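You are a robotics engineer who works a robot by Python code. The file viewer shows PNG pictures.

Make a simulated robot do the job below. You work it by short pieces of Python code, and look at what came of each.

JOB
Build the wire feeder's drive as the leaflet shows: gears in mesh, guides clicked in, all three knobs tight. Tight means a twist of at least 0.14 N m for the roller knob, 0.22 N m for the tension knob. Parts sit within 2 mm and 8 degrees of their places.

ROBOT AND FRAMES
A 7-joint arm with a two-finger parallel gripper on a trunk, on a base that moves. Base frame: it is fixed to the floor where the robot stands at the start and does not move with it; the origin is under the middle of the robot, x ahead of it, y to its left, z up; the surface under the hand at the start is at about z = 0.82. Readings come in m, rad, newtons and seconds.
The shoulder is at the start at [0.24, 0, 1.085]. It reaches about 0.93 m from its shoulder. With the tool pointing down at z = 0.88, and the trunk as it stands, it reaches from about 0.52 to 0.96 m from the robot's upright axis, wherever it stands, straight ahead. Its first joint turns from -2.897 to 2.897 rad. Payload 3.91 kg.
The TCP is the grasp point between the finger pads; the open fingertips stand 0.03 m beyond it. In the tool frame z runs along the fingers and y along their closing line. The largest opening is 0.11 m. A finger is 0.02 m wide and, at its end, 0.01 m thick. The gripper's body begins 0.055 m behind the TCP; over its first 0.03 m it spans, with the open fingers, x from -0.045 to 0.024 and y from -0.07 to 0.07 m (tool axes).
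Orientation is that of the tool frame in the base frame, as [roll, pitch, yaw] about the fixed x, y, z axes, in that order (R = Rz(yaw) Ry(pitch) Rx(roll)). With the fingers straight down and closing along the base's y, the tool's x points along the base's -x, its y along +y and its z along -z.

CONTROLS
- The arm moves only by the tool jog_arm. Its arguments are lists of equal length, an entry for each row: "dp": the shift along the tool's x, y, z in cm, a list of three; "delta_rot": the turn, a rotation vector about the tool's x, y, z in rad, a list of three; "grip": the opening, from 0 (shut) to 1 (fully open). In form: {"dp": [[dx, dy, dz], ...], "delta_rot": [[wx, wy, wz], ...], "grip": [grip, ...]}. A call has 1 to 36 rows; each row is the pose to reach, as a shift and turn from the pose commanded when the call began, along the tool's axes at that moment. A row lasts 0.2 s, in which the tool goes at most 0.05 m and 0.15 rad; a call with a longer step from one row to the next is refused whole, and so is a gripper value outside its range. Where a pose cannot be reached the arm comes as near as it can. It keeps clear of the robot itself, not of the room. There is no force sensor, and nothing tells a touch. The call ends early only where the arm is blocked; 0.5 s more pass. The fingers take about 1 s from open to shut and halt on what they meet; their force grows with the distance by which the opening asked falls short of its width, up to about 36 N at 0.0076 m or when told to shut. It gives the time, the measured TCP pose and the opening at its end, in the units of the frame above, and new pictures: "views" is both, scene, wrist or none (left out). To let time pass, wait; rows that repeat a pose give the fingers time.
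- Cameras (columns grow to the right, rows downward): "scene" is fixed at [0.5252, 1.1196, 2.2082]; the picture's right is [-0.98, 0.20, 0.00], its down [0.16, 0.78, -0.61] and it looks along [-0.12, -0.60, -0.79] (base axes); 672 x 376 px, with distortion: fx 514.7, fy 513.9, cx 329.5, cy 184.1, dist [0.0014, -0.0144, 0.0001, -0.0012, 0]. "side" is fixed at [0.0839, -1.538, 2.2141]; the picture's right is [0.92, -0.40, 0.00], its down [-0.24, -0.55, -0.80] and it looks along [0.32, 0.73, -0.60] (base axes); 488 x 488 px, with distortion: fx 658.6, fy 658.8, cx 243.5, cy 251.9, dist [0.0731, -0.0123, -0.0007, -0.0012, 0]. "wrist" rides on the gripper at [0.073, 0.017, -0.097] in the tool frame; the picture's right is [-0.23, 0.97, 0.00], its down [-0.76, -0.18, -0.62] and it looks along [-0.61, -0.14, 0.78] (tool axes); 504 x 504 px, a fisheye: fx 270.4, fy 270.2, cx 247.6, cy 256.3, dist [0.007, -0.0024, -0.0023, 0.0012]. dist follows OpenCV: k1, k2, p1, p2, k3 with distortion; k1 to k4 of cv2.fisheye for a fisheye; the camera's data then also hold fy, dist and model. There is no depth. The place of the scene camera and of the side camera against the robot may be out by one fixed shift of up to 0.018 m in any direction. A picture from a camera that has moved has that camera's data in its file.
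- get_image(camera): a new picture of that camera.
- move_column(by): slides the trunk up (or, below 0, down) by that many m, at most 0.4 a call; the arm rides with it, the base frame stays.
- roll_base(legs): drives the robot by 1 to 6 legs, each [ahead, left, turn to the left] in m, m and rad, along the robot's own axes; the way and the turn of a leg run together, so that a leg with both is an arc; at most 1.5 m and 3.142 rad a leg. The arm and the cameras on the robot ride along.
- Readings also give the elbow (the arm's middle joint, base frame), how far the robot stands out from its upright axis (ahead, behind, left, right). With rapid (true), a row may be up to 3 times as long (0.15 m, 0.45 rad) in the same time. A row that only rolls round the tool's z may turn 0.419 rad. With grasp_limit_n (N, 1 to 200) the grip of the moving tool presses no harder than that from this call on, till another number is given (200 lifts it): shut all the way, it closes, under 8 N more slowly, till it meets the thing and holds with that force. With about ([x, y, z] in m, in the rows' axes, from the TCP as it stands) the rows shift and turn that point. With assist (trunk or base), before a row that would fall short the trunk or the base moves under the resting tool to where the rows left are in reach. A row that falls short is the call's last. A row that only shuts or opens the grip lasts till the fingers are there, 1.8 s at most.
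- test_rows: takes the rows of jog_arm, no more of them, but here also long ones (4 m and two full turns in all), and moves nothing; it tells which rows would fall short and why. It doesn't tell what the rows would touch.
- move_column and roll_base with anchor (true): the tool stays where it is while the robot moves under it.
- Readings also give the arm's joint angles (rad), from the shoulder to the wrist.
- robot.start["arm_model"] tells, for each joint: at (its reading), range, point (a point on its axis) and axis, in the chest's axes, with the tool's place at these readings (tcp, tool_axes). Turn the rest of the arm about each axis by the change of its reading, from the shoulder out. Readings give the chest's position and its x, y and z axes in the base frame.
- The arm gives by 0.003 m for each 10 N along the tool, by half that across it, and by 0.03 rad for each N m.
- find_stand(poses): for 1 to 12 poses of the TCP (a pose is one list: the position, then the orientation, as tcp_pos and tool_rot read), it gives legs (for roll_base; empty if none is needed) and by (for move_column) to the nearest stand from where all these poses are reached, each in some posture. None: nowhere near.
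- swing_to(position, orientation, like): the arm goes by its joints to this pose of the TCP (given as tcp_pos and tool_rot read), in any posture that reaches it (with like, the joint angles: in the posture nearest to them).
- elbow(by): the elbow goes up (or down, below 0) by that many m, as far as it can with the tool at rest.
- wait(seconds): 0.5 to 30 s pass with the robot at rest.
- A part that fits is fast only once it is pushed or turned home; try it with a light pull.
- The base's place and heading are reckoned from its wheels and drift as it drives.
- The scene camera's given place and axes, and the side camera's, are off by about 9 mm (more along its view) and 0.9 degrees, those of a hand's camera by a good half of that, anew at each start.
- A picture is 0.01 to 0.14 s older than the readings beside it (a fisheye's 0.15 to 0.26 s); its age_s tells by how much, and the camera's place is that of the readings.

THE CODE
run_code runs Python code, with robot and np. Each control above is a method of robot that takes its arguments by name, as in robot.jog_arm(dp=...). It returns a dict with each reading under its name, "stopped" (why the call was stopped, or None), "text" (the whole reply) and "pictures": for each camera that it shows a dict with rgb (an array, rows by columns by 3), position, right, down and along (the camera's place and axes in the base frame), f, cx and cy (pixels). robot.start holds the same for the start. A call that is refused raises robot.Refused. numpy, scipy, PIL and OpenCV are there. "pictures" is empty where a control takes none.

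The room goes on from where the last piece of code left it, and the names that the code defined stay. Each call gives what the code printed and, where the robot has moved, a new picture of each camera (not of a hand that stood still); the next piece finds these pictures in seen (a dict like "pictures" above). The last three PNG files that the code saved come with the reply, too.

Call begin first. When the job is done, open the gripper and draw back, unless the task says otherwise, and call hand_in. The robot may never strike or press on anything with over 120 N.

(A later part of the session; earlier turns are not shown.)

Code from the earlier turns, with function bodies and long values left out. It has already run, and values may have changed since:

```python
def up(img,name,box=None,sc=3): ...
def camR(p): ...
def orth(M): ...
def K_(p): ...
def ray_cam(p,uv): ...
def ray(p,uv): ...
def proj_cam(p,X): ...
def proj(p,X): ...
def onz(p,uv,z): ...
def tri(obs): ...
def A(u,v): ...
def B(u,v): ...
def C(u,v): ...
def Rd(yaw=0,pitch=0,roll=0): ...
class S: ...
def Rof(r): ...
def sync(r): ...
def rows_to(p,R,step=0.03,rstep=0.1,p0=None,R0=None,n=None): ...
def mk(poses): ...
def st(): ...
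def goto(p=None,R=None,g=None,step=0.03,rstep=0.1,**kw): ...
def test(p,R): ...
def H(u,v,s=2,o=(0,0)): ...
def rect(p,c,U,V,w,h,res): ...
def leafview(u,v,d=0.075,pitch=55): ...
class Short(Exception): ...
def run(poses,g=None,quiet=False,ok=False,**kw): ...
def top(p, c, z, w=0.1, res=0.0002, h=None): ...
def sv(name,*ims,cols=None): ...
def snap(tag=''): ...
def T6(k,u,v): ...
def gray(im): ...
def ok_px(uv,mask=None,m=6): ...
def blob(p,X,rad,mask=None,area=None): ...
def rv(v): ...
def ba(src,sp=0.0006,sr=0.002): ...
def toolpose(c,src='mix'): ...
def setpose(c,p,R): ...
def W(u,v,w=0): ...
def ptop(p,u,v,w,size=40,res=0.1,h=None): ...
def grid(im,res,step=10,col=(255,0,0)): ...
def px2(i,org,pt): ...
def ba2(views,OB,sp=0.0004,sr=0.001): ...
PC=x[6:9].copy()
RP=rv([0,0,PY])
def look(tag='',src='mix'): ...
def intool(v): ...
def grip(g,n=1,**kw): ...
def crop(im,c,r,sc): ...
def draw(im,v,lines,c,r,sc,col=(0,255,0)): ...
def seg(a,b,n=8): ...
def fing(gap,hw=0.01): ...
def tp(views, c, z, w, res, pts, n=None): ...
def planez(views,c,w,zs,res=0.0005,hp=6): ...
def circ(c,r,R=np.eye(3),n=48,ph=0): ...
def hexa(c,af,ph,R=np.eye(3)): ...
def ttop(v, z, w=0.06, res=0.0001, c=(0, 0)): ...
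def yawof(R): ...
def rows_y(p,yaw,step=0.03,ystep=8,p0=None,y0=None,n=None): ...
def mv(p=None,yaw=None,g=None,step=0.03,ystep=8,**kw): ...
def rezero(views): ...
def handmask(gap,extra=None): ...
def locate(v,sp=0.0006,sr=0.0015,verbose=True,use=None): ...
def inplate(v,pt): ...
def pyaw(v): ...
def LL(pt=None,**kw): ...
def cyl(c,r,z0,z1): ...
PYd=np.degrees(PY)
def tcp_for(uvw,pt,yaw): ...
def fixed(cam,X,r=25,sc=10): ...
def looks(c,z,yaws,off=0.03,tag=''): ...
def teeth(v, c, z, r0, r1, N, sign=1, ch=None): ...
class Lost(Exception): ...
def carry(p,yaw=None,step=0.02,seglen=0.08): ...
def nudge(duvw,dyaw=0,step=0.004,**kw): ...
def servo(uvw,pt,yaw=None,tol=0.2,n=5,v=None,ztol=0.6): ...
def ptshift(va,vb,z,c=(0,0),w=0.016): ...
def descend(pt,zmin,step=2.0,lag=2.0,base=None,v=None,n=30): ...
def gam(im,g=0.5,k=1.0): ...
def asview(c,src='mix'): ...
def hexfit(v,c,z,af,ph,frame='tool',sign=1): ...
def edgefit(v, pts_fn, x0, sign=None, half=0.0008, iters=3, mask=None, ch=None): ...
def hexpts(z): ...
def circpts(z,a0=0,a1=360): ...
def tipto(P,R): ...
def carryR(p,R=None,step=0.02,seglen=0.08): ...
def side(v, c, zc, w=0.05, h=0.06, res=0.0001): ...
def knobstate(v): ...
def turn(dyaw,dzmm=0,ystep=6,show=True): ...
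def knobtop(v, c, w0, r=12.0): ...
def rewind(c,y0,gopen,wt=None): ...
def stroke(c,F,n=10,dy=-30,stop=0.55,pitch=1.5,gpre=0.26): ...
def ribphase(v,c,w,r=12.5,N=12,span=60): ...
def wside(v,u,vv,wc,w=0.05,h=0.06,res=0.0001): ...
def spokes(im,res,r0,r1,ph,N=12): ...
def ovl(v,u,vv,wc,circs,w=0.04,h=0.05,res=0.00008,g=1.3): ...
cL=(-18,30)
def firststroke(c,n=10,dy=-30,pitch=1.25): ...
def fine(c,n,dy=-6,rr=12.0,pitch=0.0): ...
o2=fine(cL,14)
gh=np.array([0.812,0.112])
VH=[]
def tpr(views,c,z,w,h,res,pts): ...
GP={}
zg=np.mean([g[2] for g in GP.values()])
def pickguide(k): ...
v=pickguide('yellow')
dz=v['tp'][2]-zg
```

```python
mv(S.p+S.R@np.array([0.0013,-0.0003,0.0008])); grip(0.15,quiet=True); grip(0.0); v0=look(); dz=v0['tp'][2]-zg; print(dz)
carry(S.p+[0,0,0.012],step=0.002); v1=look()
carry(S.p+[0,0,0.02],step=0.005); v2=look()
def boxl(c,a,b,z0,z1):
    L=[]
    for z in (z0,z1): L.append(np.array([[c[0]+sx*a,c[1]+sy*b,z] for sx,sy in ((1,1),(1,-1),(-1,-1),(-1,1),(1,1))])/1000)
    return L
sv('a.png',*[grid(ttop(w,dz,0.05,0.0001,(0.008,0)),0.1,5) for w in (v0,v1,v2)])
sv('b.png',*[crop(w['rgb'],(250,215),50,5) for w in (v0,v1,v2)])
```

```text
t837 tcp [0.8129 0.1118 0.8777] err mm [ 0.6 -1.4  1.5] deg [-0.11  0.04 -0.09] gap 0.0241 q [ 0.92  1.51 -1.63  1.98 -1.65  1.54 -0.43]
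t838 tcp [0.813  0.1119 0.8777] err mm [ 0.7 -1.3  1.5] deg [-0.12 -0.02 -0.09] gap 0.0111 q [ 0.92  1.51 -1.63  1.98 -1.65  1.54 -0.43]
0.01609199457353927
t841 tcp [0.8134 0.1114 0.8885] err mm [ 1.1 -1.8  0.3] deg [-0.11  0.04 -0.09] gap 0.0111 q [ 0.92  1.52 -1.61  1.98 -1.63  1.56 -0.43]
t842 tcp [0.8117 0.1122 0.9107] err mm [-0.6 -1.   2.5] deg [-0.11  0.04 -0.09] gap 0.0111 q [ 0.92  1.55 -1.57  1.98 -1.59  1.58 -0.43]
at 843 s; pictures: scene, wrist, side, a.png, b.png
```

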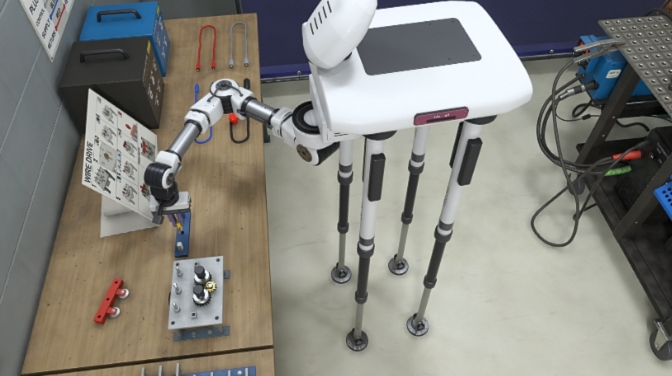

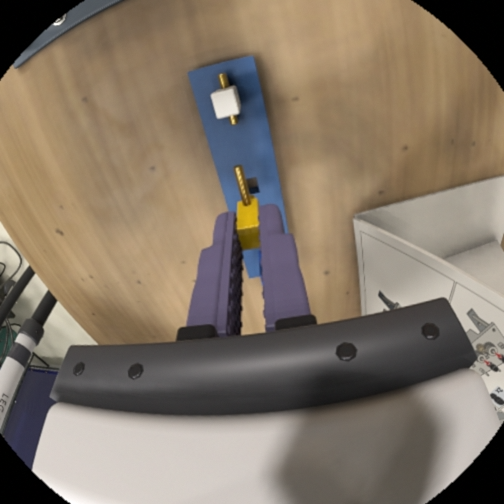

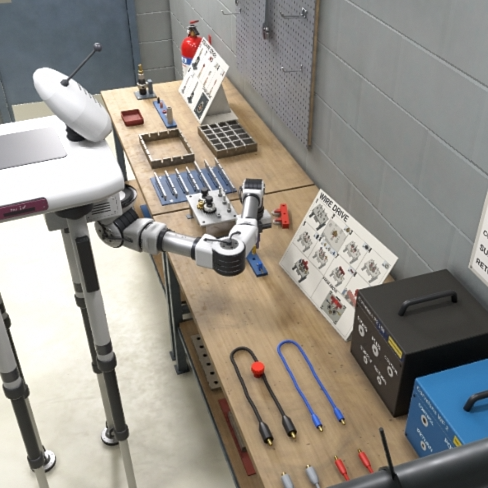

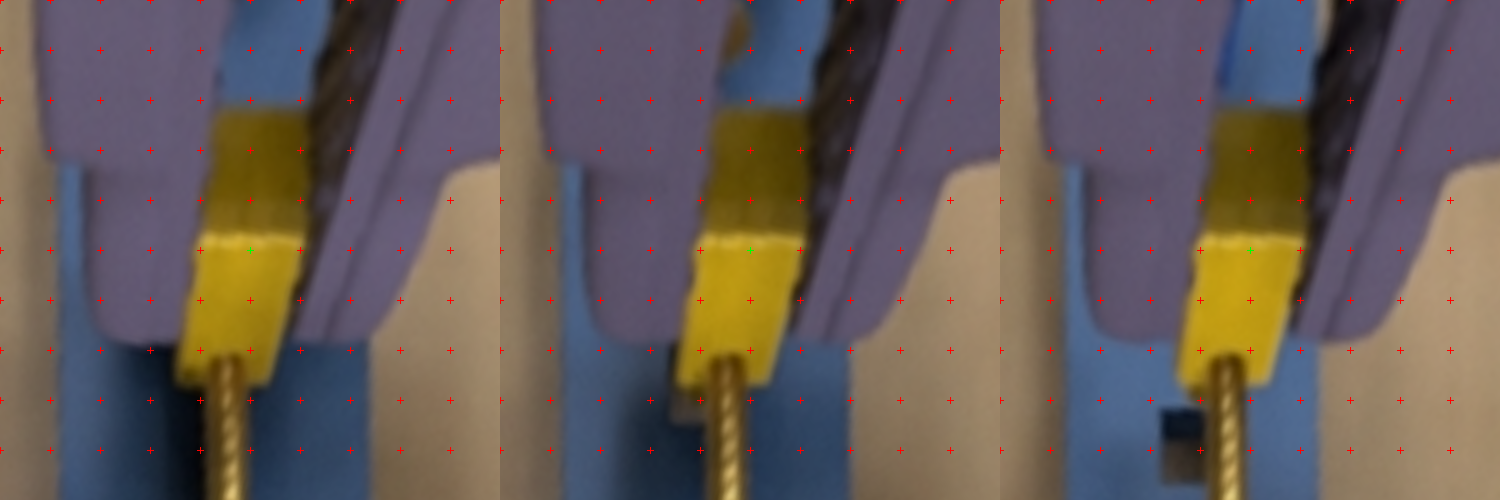

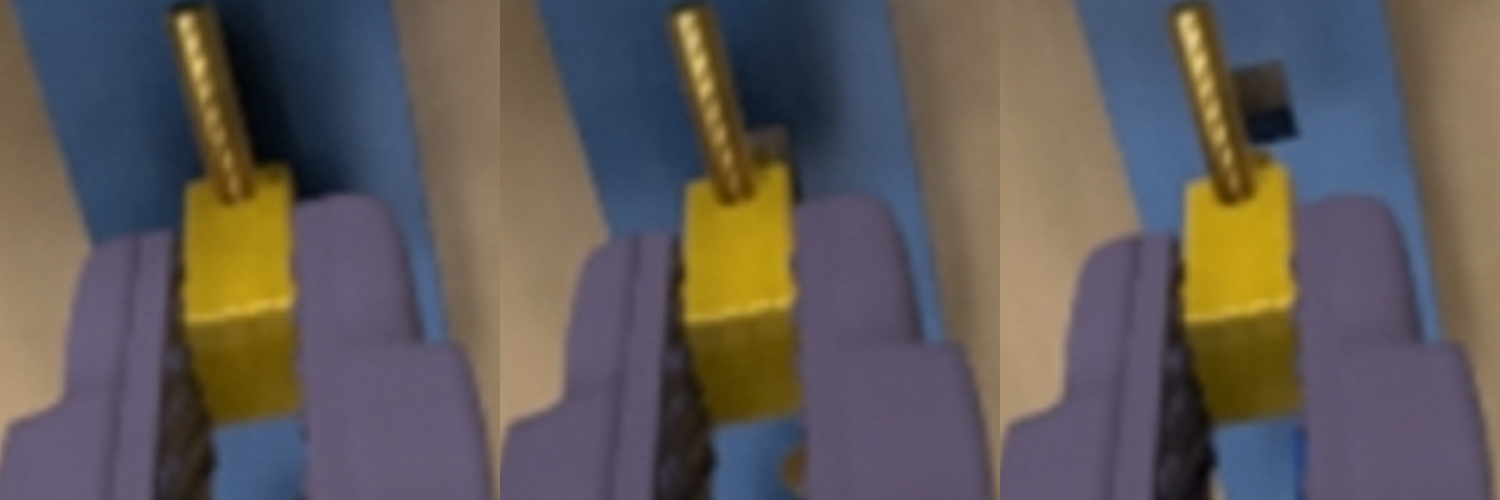

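```python
pt=np.array([0.4,-0.1,44.1]); S.held=[np.array([[x,y,z] for x in (-0.033,0.033) for y in (-0.006,0.006) for z in (0.016,0.054)])]
yg=PYd-90
carry([0.78,0.14,0.93],yg)
carry([0.765,0.20,1.015],step=0.012,seglen=0.04)
carry(tcp_for((2,-78,55),pt,yg)); v=LL(pt)
nudge(np.array([2,-78,29])-inplate(v,pt),step=0.006); v=servo((2,-78,26),pt,-90,tol=0.4,n=4,ztol=1.2)
sv('a.png',crop(v['rgb'],(250,220),120,3),grid(ttop(v,0.053,0.06),0.1,5))
```

```text
t844 tcp [0.7808 0.1393 0.9308] err mm [ 0.8 -0.7  0.8] deg [-0.12 -0.02 -0.16] gap 0.0111 q [ 0.9   1.58 -1.53  2.09 -1.54  1.6  -0.31]
t847 tcp [0.7641 0.1994 1.0165] err mm [-0.9 -0.6  1.5] deg [-0.17  0.05 -0.16] gap 0.0111 q [ 0.75  1.67 -1.37  2.06 -1.39  1.7  -0.16]
t849 tcp [0.7575 0.2942 1.009 ] err mm [0.3 1.6 0.4] deg [-0.12 -0.02 -0.16] gap 0.0111 q [ 0.5   1.7  -1.42  1.97 -1.4   1.66 -0.01]
  loc [0, 3, 5] res px 0.09 true-cmd [ 0.27  0.09 -0.32] [-0.12  0.03 -0.28]
  part at [  2.24 -77.98  54.68] yaw -90.28 tilt [-0.03 -0.12]
  loc [0, 3, 5] res px 0.11 true-cmd [ 0.47 -0.29  1.03] [-0.05  0.01 -0.27]
  part at [  2.25 -78.31  30.35] yaw -90.27 tilt [-0.01 -0.05]
  loc [0, 3, 5] res px 0.07 true-cmd [ 0.76 -0.5   1.36] [-0.12  0.02 -0.05]
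  part at [  2.3  -78.24  26.33] yaw -89.78 tilt [-0.02 -0.12]
at 853 s; pictures: scene, wrist, side, a.png
```

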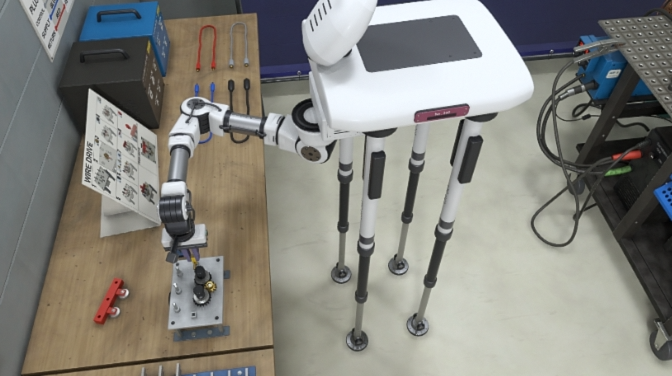

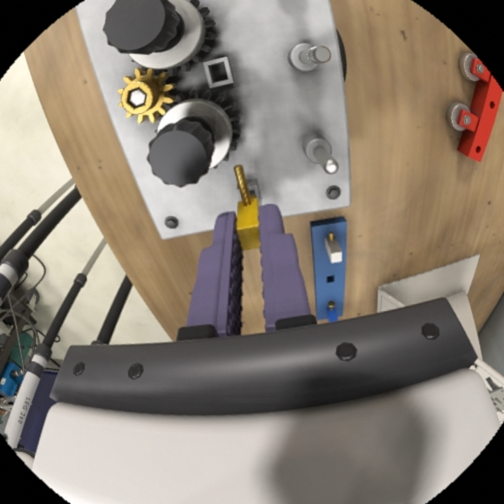

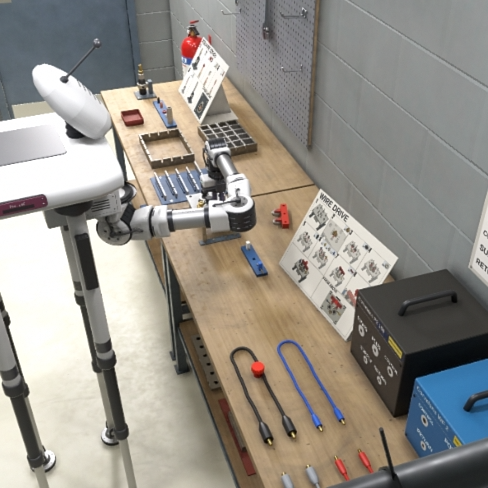

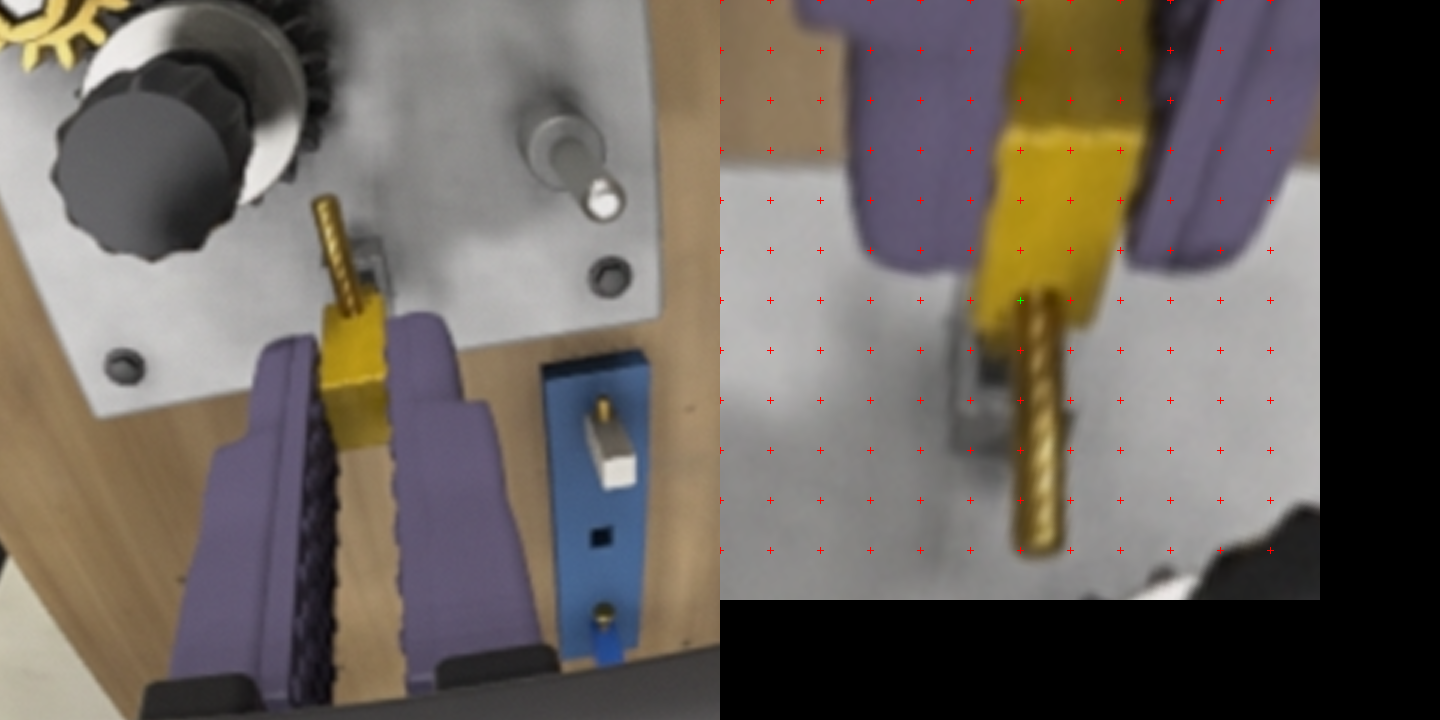

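```python
vg0=v
v=descend(pt,8,1.5,2.0,1.0,v)
sv('a.png',grid(ttop(vg0,0.044,0.06),0.1,5),grid(ttop(v,0.044,0.06),0.1,5))
```

```text
loc [0, 3, 5] res px 0.08 true-cmd [ 0.81 -0.45  1.4 ] [-0.15 -0.01 -0.04]
  part at [  2.37 -78.22  24.87] yaw -89.77 tilt [ 0.01 -0.15]
  loc [0, 3, 5] res px 0.04 true-cmd [ 0.95 -0.54  1.37] [-0.07  0.03 -0.07]
  part at [  2.48 -78.23  23.35] yaw -89.80 tilt [-0.03 -0.07]
  loc [0, 3, 5] res px 0.14 true-cmd [ 0.96 -0.38  1.93] [-0.05 -0.01 -0.08]
  part at [  2.51 -78.05  22.4 ] yaw -89.81 tilt [ 0.01 -0.05]
  loc [0, 3, 5] res px 0.08 true-cmd [ 0.85 -0.24  3.09] [ 0.04 -0.08 -0.03]
  part at [  2.44 -77.84  22.06] yaw -89.76 tilt [0.08 0.04]
  blocked
at 857 s; pictures: scene, wrist, side, a.png
```

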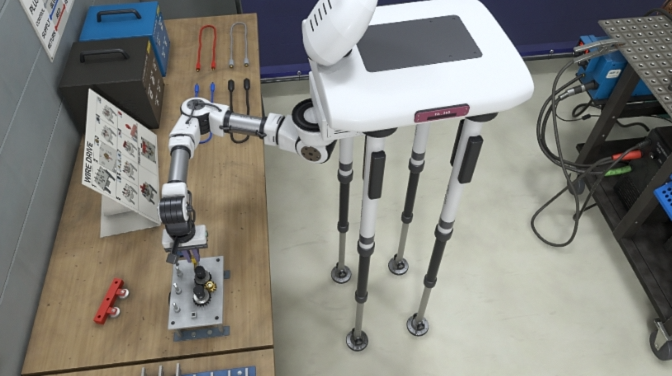

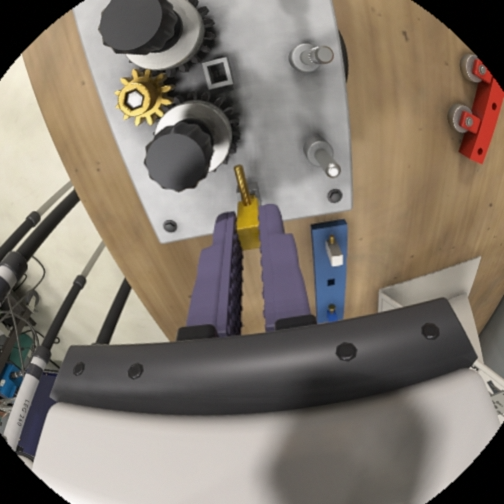

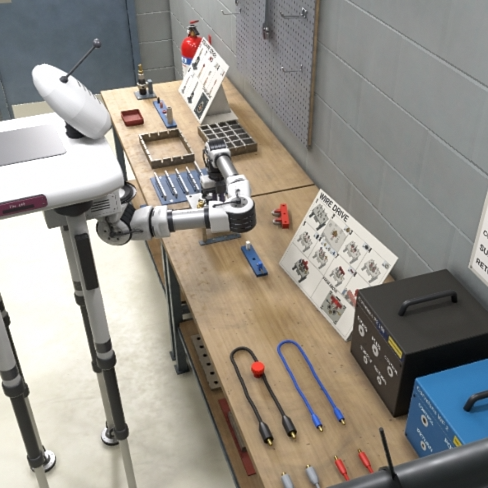

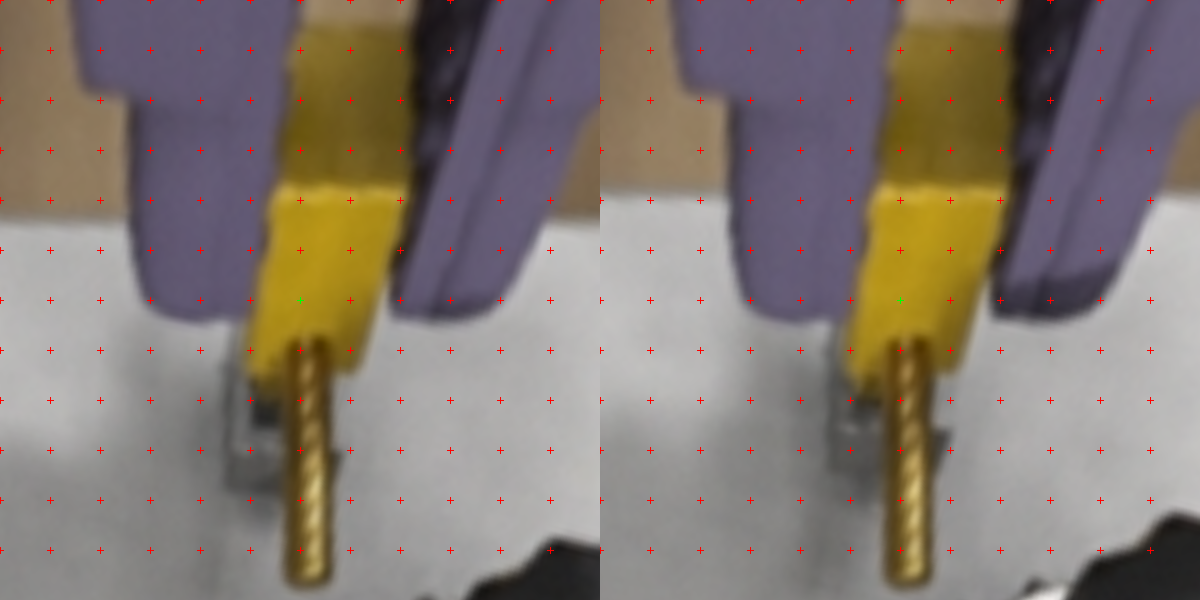

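```python
def rectl(c,a,b,z,R=np.eye(3),o=np.zeros(3)): 
    return o+np.array([[c[0]+sx*a,c[1]+sy*b,z] for sx,sy in ((1,1),(1,-1),(-1,-1),(-1,1),(1,1))])/1000@R.T
def gview(v,sock,cen=(250,198),r=20,sc=16):
    im=gam(crop(v['rgb'],cen,r,sc),0.8,1.3).copy(); im0=im.copy()
    draw(im,v,[rectl(sock,4.3,5.3,11.2,RP,PC),rectl(sock,6.5,7.5,11.2,RP,PC)],cen,r,sc,(0,255,0))
    draw(im,intool(v),[rectl(pt,7,6,pt[2]),rectl(pt,5,4,pt[2]+11)],cen,r,sc,(255,0,0))
    return im0,im
sv('a.png',*gview(vg0,(2,-78)),*gview(v,(2,-78)),cols=2)
```

```text
at 857 s; pictures: a.png
```

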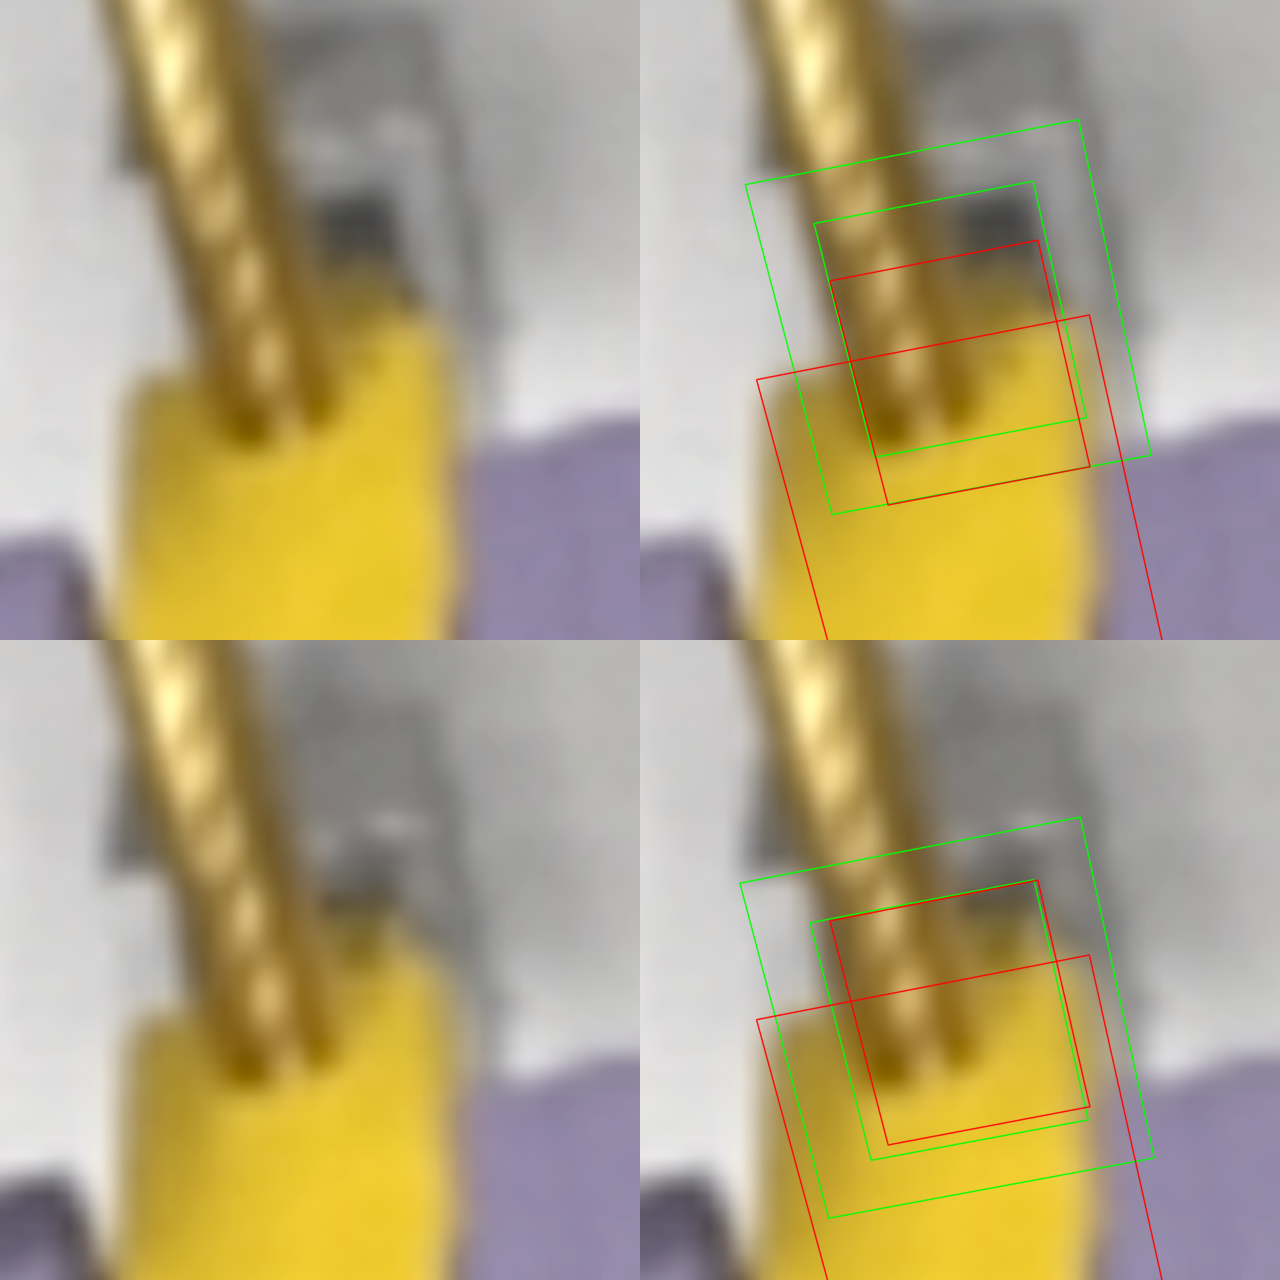

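```python
nudge((-0.5,0.8,0)); v=LL(pt)
nudge((0,0,-0.7)); v=LL(pt)
sv('a.png',*gview(v,(2,-78)))
```

```text
loc [0, 3, 5] res px 0.19 true-cmd [ 1.31 -0.94  1.2 ] [ 0.16 -0.04 -0.06]
  part at [  2.41 -77.63  20.17] yaw -89.79 tilt [0.04 0.16]
  loc [0, 3, 5] res px 0.09 true-cmd [ 1.35 -0.62  0.85] [-0.12 -0.   -0.06]
  part at [  2.42 -77.52  19.12] yaw -89.79 tilt [ 0.   -0.12]
at 858 s; pictures: scene, wrist, side, a.png
```

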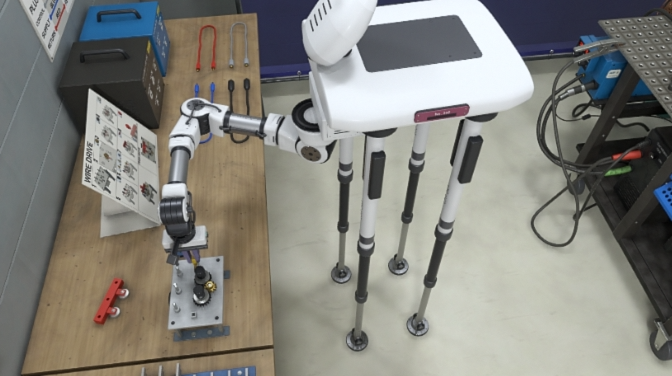

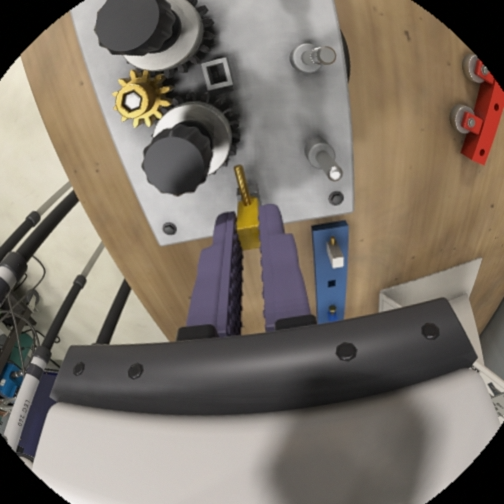

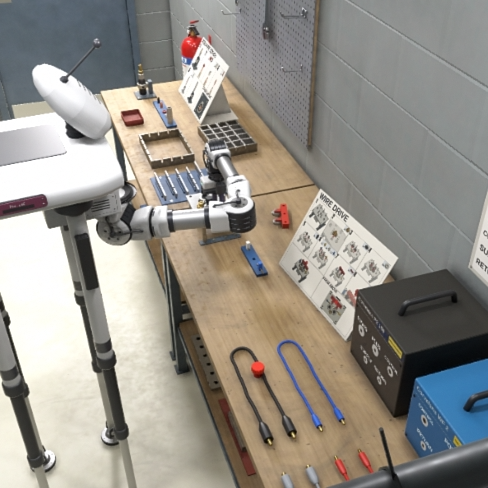

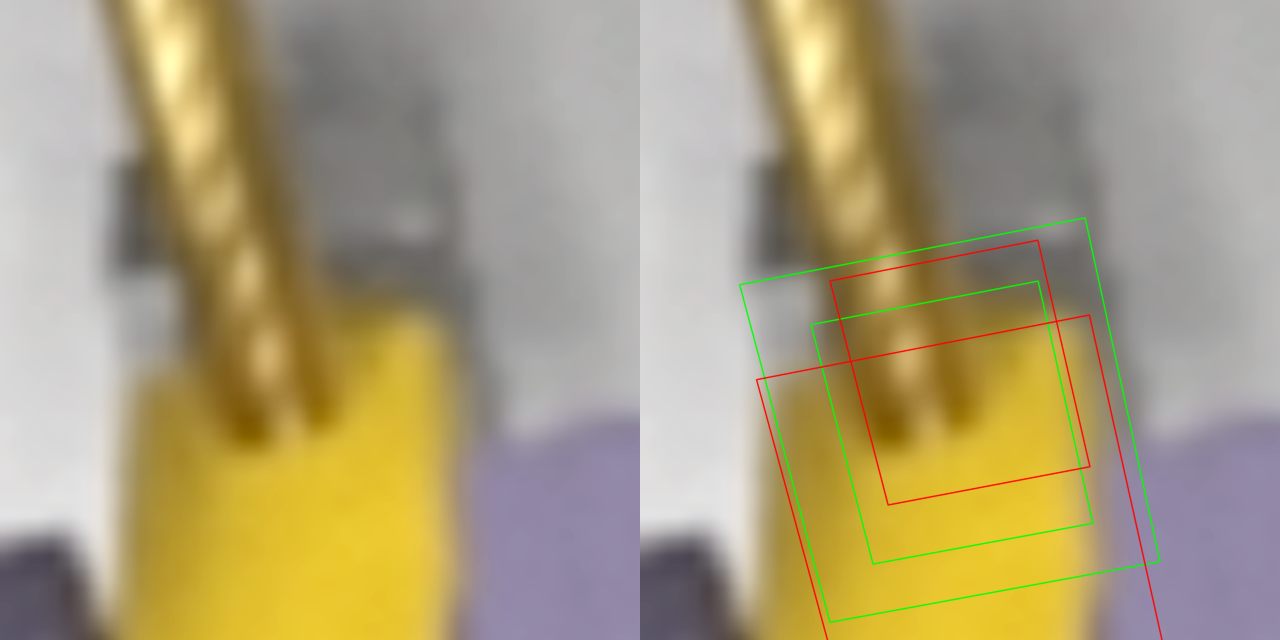

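```python
v=descend(pt,8,1.0,5.0,1.0,v)
sv('a.png',grid(ttop(vg0,0.044,0.06),0.1,5),grid(ttop(v,0.044,0.06),0.1,5))
```

```text
loc [0, 3, 5] res px 0.11 true-cmd [ 1.32 -0.57  0.5 ] [-0.13 -0.02 -0.06]
  part at [  2.39 -77.47  17.77] yaw -89.79 tilt [ 0.02 -0.13]
  loc [0, 3, 5] res px 0.09 true-cmd [ 1.3  -0.55  0.4 ] [-0.15 -0.03 -0.07]
  part at [  2.37 -77.47  16.67] yaw -89.80 tilt [ 0.03 -0.15]
  loc [0, 3, 5] res px 0.13 true-cmd [ 0.9  -0.55  0.47] [-0.09 -0.06 -0.06]
  part at [  2.   -77.46  15.74] yaw -89.79 tilt [ 0.06 -0.09]
  loc [0, 3, 5] res px 0.11 true-cmd [ 0.83 -0.4   0.45] [-0.13 -0.19 -0.09]
  part at [  2.02 -77.33  14.72] yaw -89.82 tilt [ 0.19 -0.13]
  loc [0, 3, 5] res px 0.06 true-cmd [ 1.   -0.44  0.97] [-0.04 -0.19 -0.09]
  part at [  2.19 -77.29  14.24] yaw -89.82 tilt [ 0.19 -0.04]
  loc [0, 3, 5] res px 0.06 true-cmd [ 1.01 -0.43  1.99] [-0.03 -0.19 -0.08]
  part at [  2.19 -77.28  14.26] yaw -89.81 tilt [ 0.19 -0.03]
  loc [0, 3, 5] res px 0.06 true-cmd [ 0.99 -0.45  2.95] [-0.03 -0.19 -0.09]
  part at [  2.19 -77.29  14.22] yaw -89.82 tilt [ 0.19 -0.03]
  loc [0, 3, 5] res px 0.06 true-cmd [ 1.03 -0.44  3.94] [-0.02 -0.17 -0.07]
  part at [  2.2  -77.27  14.21] yaw -89.80 tilt [ 0.17 -0.02]
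  loc [0, 3, 5] res px 0.06 true-cmd [ 1.   -0.44  4.96] [-0.02 -0.2  -0.08]
  part at [  2.2  -77.27  14.23] yaw -89.81 tilt [ 0.2  -0.02]
  loc [0, 3, 5] res px 0.06 true-cmd [ 1.01 -0.43  5.96] [-0.04 -0.19 -0.08]
  part at [  2.2  -77.28  14.23] yaw -89.81 tilt [ 0.19 -0.04]
  loc [0, 3, 5] res px 0.07 true-cmd [ 1.02 -0.41  6.94] [-0.04 -0.18 -0.08]
  part at [  2.2  -77.26  14.21] yaw -89.81 tilt [ 0.18 -0.04]
  blocked
at 868 s; pictures: scene, wrist, side, a.png
```

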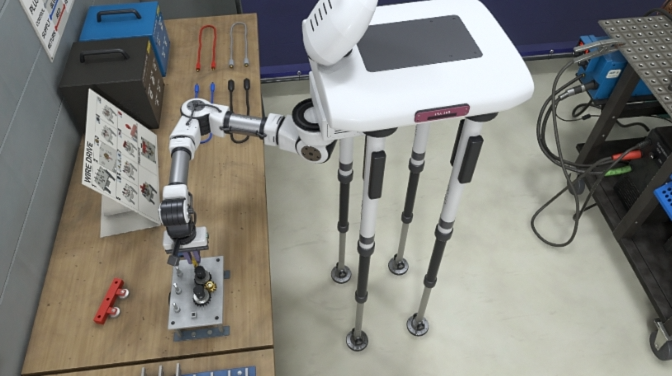

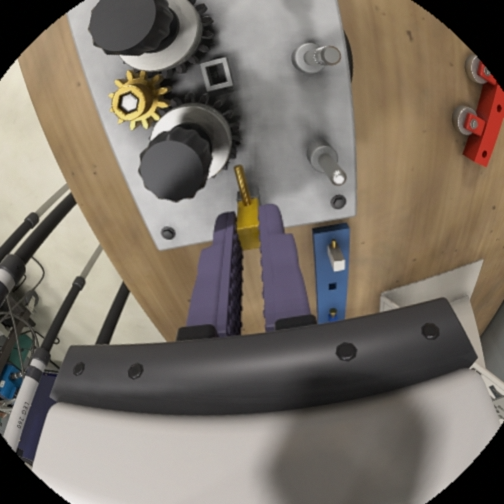

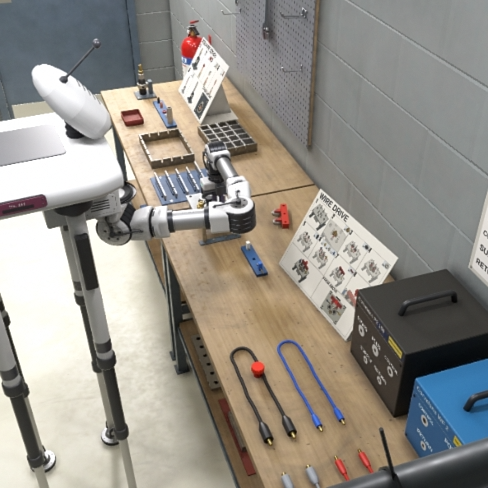

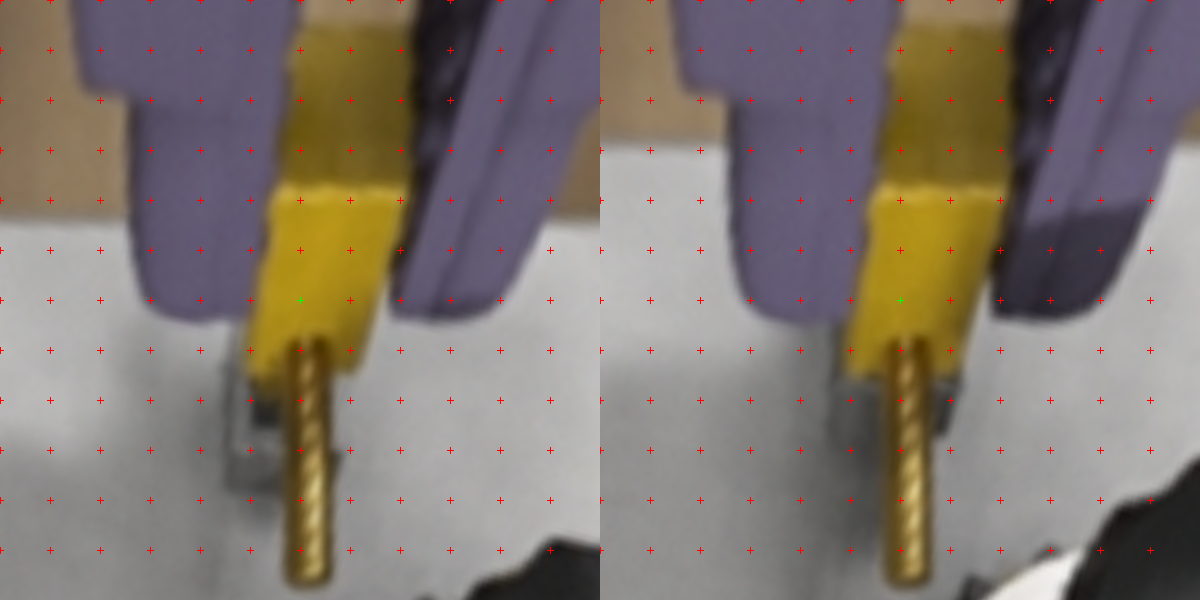

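```python
nudge((0,0,6.0)); v=LL(pt)
nudge((0,0,1.5)); v=LL(pt)
nudge((0,0,1.0)); v=LL(pt)
sv('a.png',*gview(v,(2,-78)))
```

```text
loc [0, 3, 5] res px 0.06 true-cmd [ 1.02 -0.36  0.96] [-0.11 -0.19 -0.08]
  part at [  2.2  -77.26  14.23] yaw -89.81 tilt [ 0.19 -0.11]
  loc [0, 3, 5] res px 0.06 true-cmd [ 1.02 -0.35 -0.56] [-0.13 -0.18 -0.08]
  part at [  2.2  -77.27  14.21] yaw -89.81 tilt [ 0.18 -0.13]
  loc [0, 3, 5] res px 0.06 true-cmd [ 1.02 -0.42 -1.55] [-0.03 -0.17 -0.07]
  part at [  2.19 -77.26  14.22] yaw -89.80 tilt [ 0.17 -0.03]
at 871 s; pictures: scene, wrist, side, a.png
```

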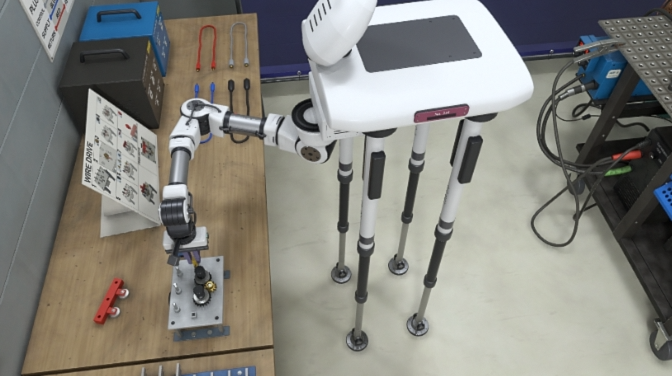

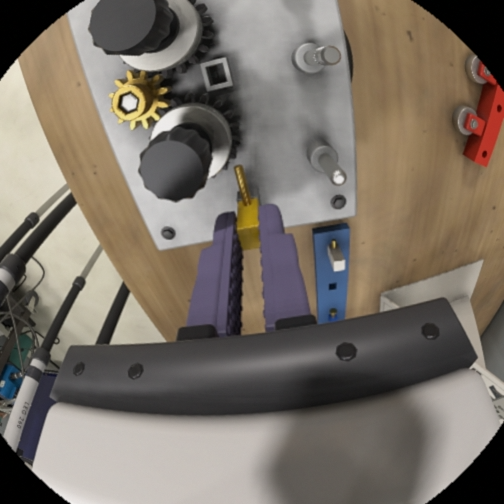

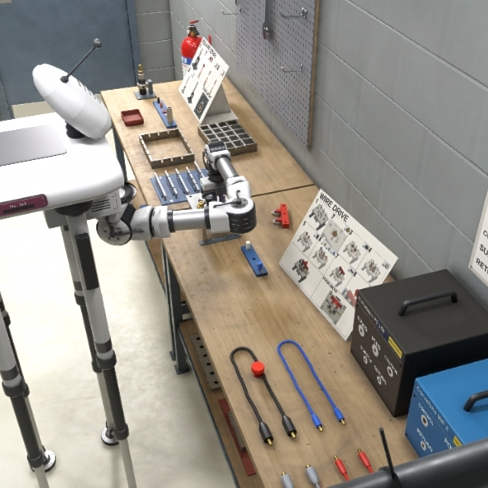

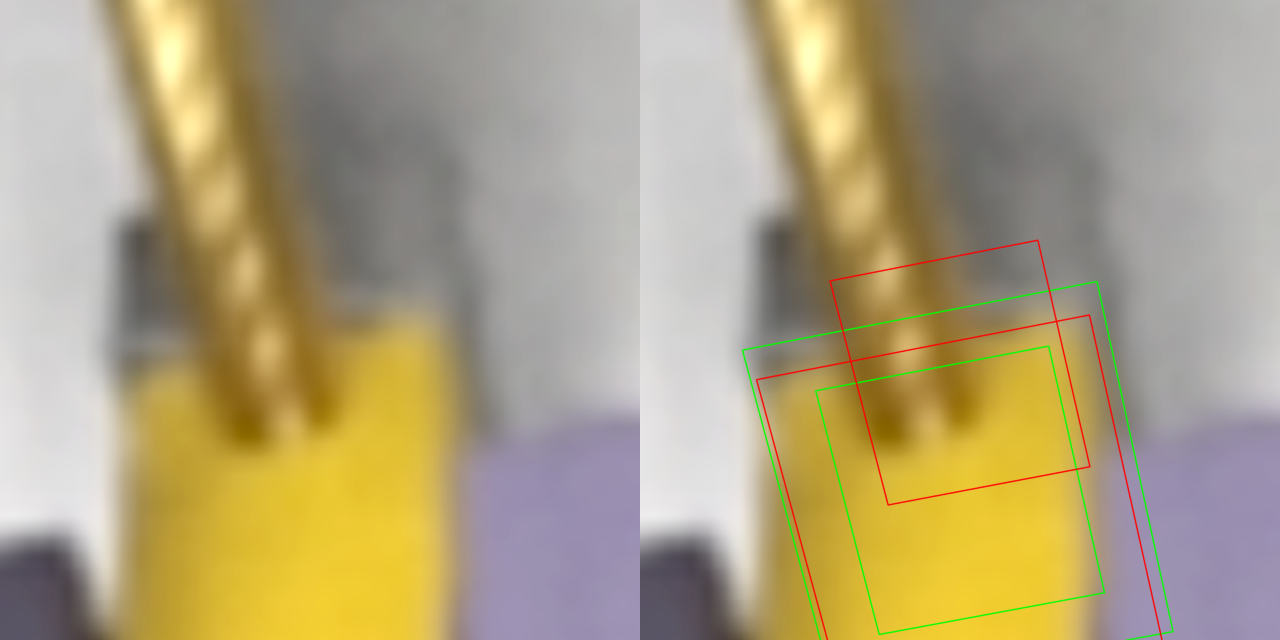

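```python
nudge((0,0,-2.0)); grip(0.17,quiet=True); nudge((0,0,45),step=0.01); S.held=None; S.use=[0,1,2,3,4,5]
mv(W(0,-70,110),yg,g=1.0,quiet=True); y1=LL()
mv(W(0,-70,110),-185,quiet=True); y2=LL()
goto(W(40,-75,105),Rd(-185,35),quiet=True); goto(W(50,-75,60),Rd(-185,45),quiet=True,step=0.015); y3=LL(); st()
sv('a.png',*[grid(gam(ptop(w,2,-72,z,60,0.12,36),0.8,1.2),0.12,5) for z in (40.5,16.7) for w in (y1,y2,y3)],cols=3)
sv('b.png',grid(gam(rect(y3,W(8,-70,20),RP[:,1],[0,0,-1],0.08,0.06,0.00008),0.8,1.2),0.08,5))
```

```text
loc [0, 3, 5] res px 0.07 true-cmd [ 0.37 -0.31  0.64] [-0.06 -0.08 -0.07]
  loc [0, 2, 3, 4, 5] res px 0.5 true-cmd [ 0.26 -1.12  0.6 ] [-0.05 -0.05  0.15]
locate: too few 0
t882 tcp [0.8051 0.2913 0.9707] err mm [-0.1 -0.9  1.2] deg [-0.33 -0.22  0.21] gap 0.1099 q [ 0.3   1.66 -1.71  1.27 -0.76  1.86  1.11]
at 882 s; pictures: scene, wrist, side, a.png, b.png
```

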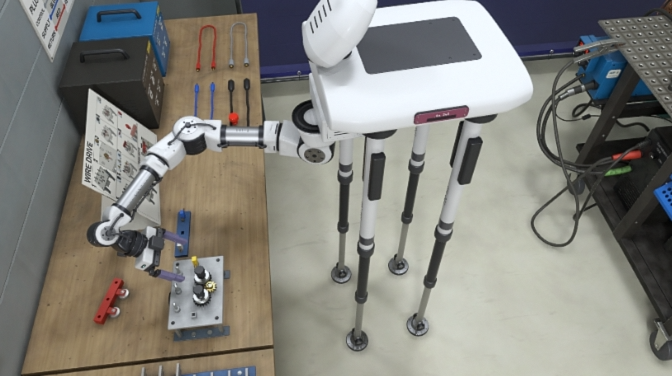

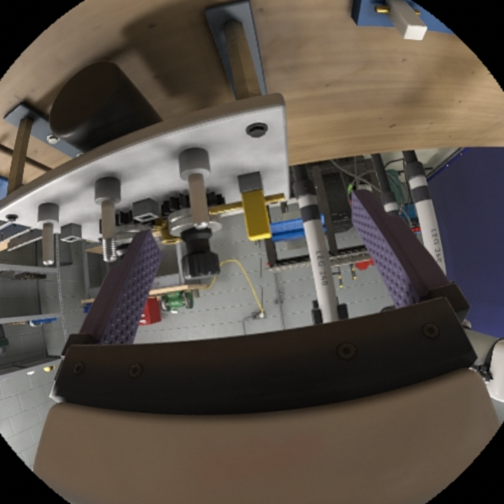

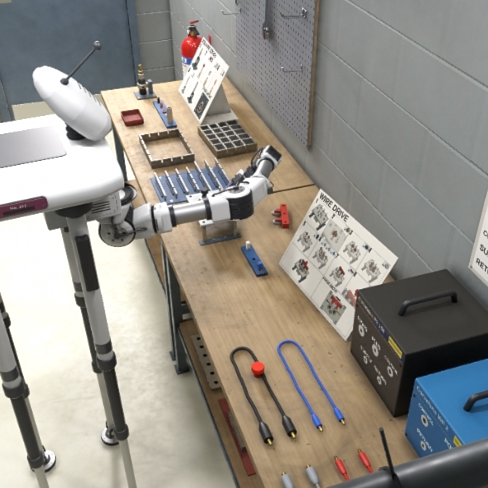

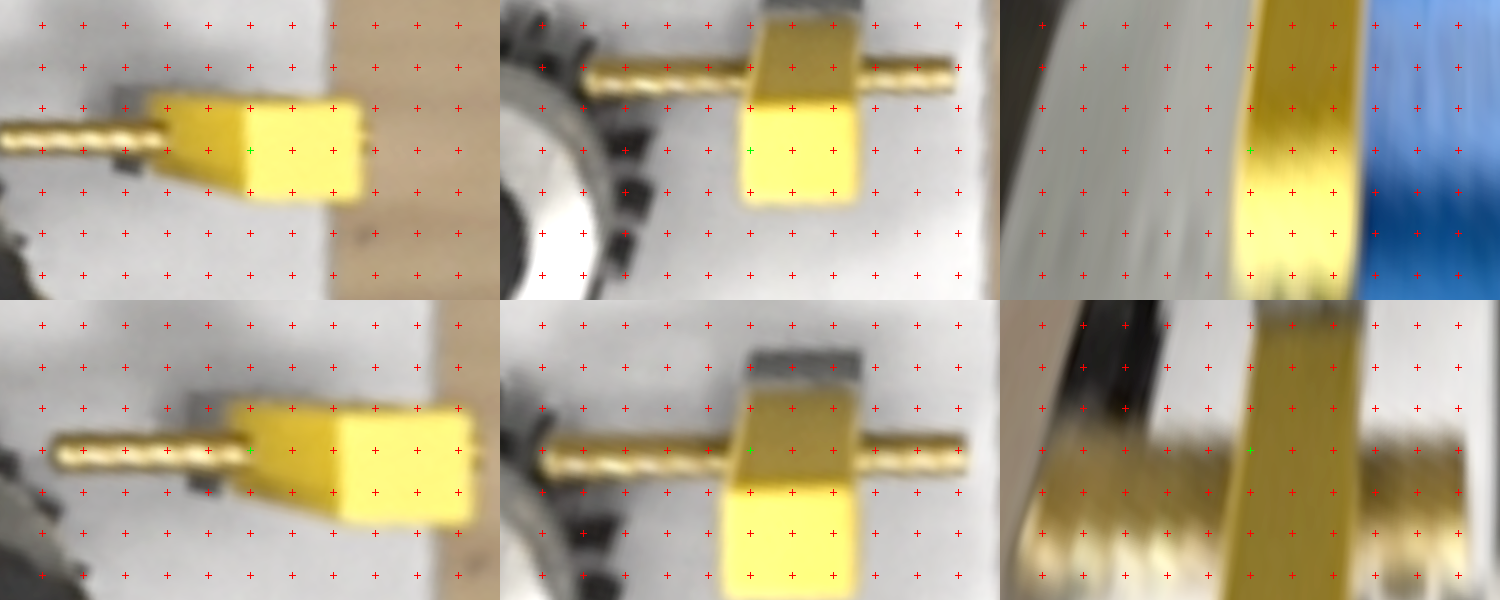

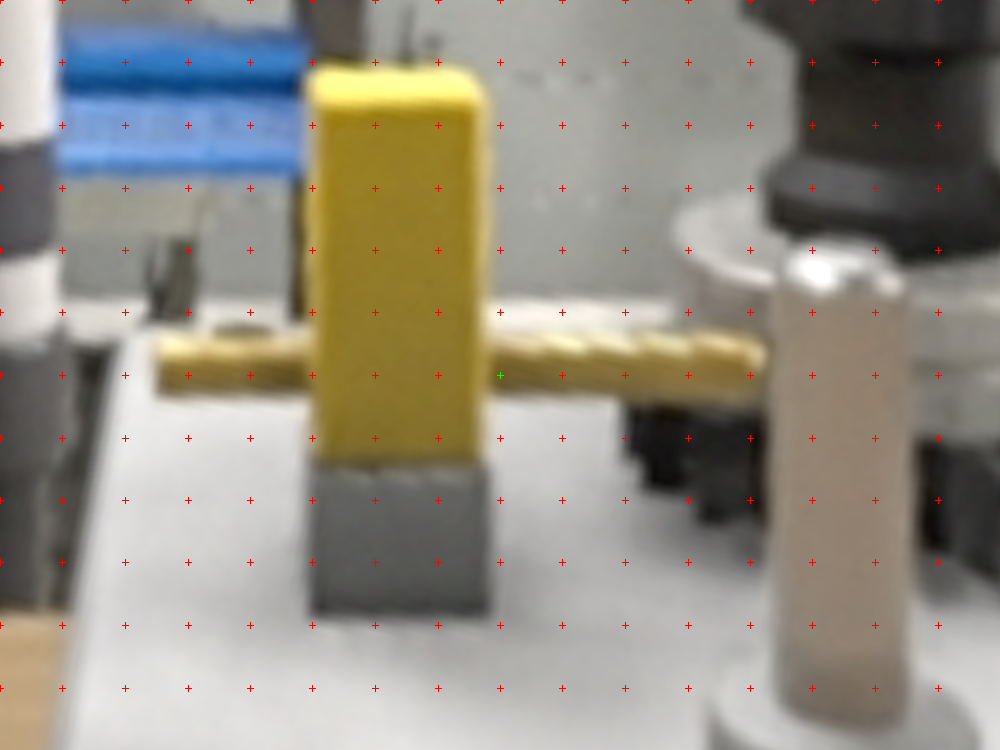

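```python
goto(W(55,-75,115),Rd(-185,40),quiet=True,step=0.015); goto(W(20,-90,130),Rd(-185,0),quiet=True); S.yaw=-185
mv([0.80,0.2,1.02],-94.6,quiet=True)
v=pickguide('white'); dz=v['tp'][2]-zg
def topface(v,dz):
    def fn(x):
        P=[];Nn=[]; R=rv([0,0,x[2]])
        for n,hh,ll in (([-1,0,0],0.0068,0.003),([0,1,0],0.0058,0.004),([0,-1,0],0.0058,0.004)):
            n=R@np.array(n,float); t=np.array([-n[1],n[0],0])
            for s in np.linspace(-ll,ll,9): P.append([x[0],x[1],dz]+n*hh+t*s); Nn.append(n)
        return np.array(P),np.array(Nn)
    x,e,n=edgefit(intool(v),fn,[0,0,0],half=0.002); return edgefit(intool(v),fn,x)
sv('a.png',grid(ttop(v,dz,0.05,0.00008),0.08,5),crop(v['rgb'],(250,215),50,6))
```

```text
t891 tcp [0.818  0.1725 0.8787] err mm [ 0.6 -0.9  1.7] deg [-0.33  0.23  0.03] gap 0.0242 q [ 0.76  1.55 -1.66  1.93 -1.62  1.5  -0.32]
[0.8178 0.1727 0.8783]
at 892 s; pictures: scene, wrist, side, a.png
```

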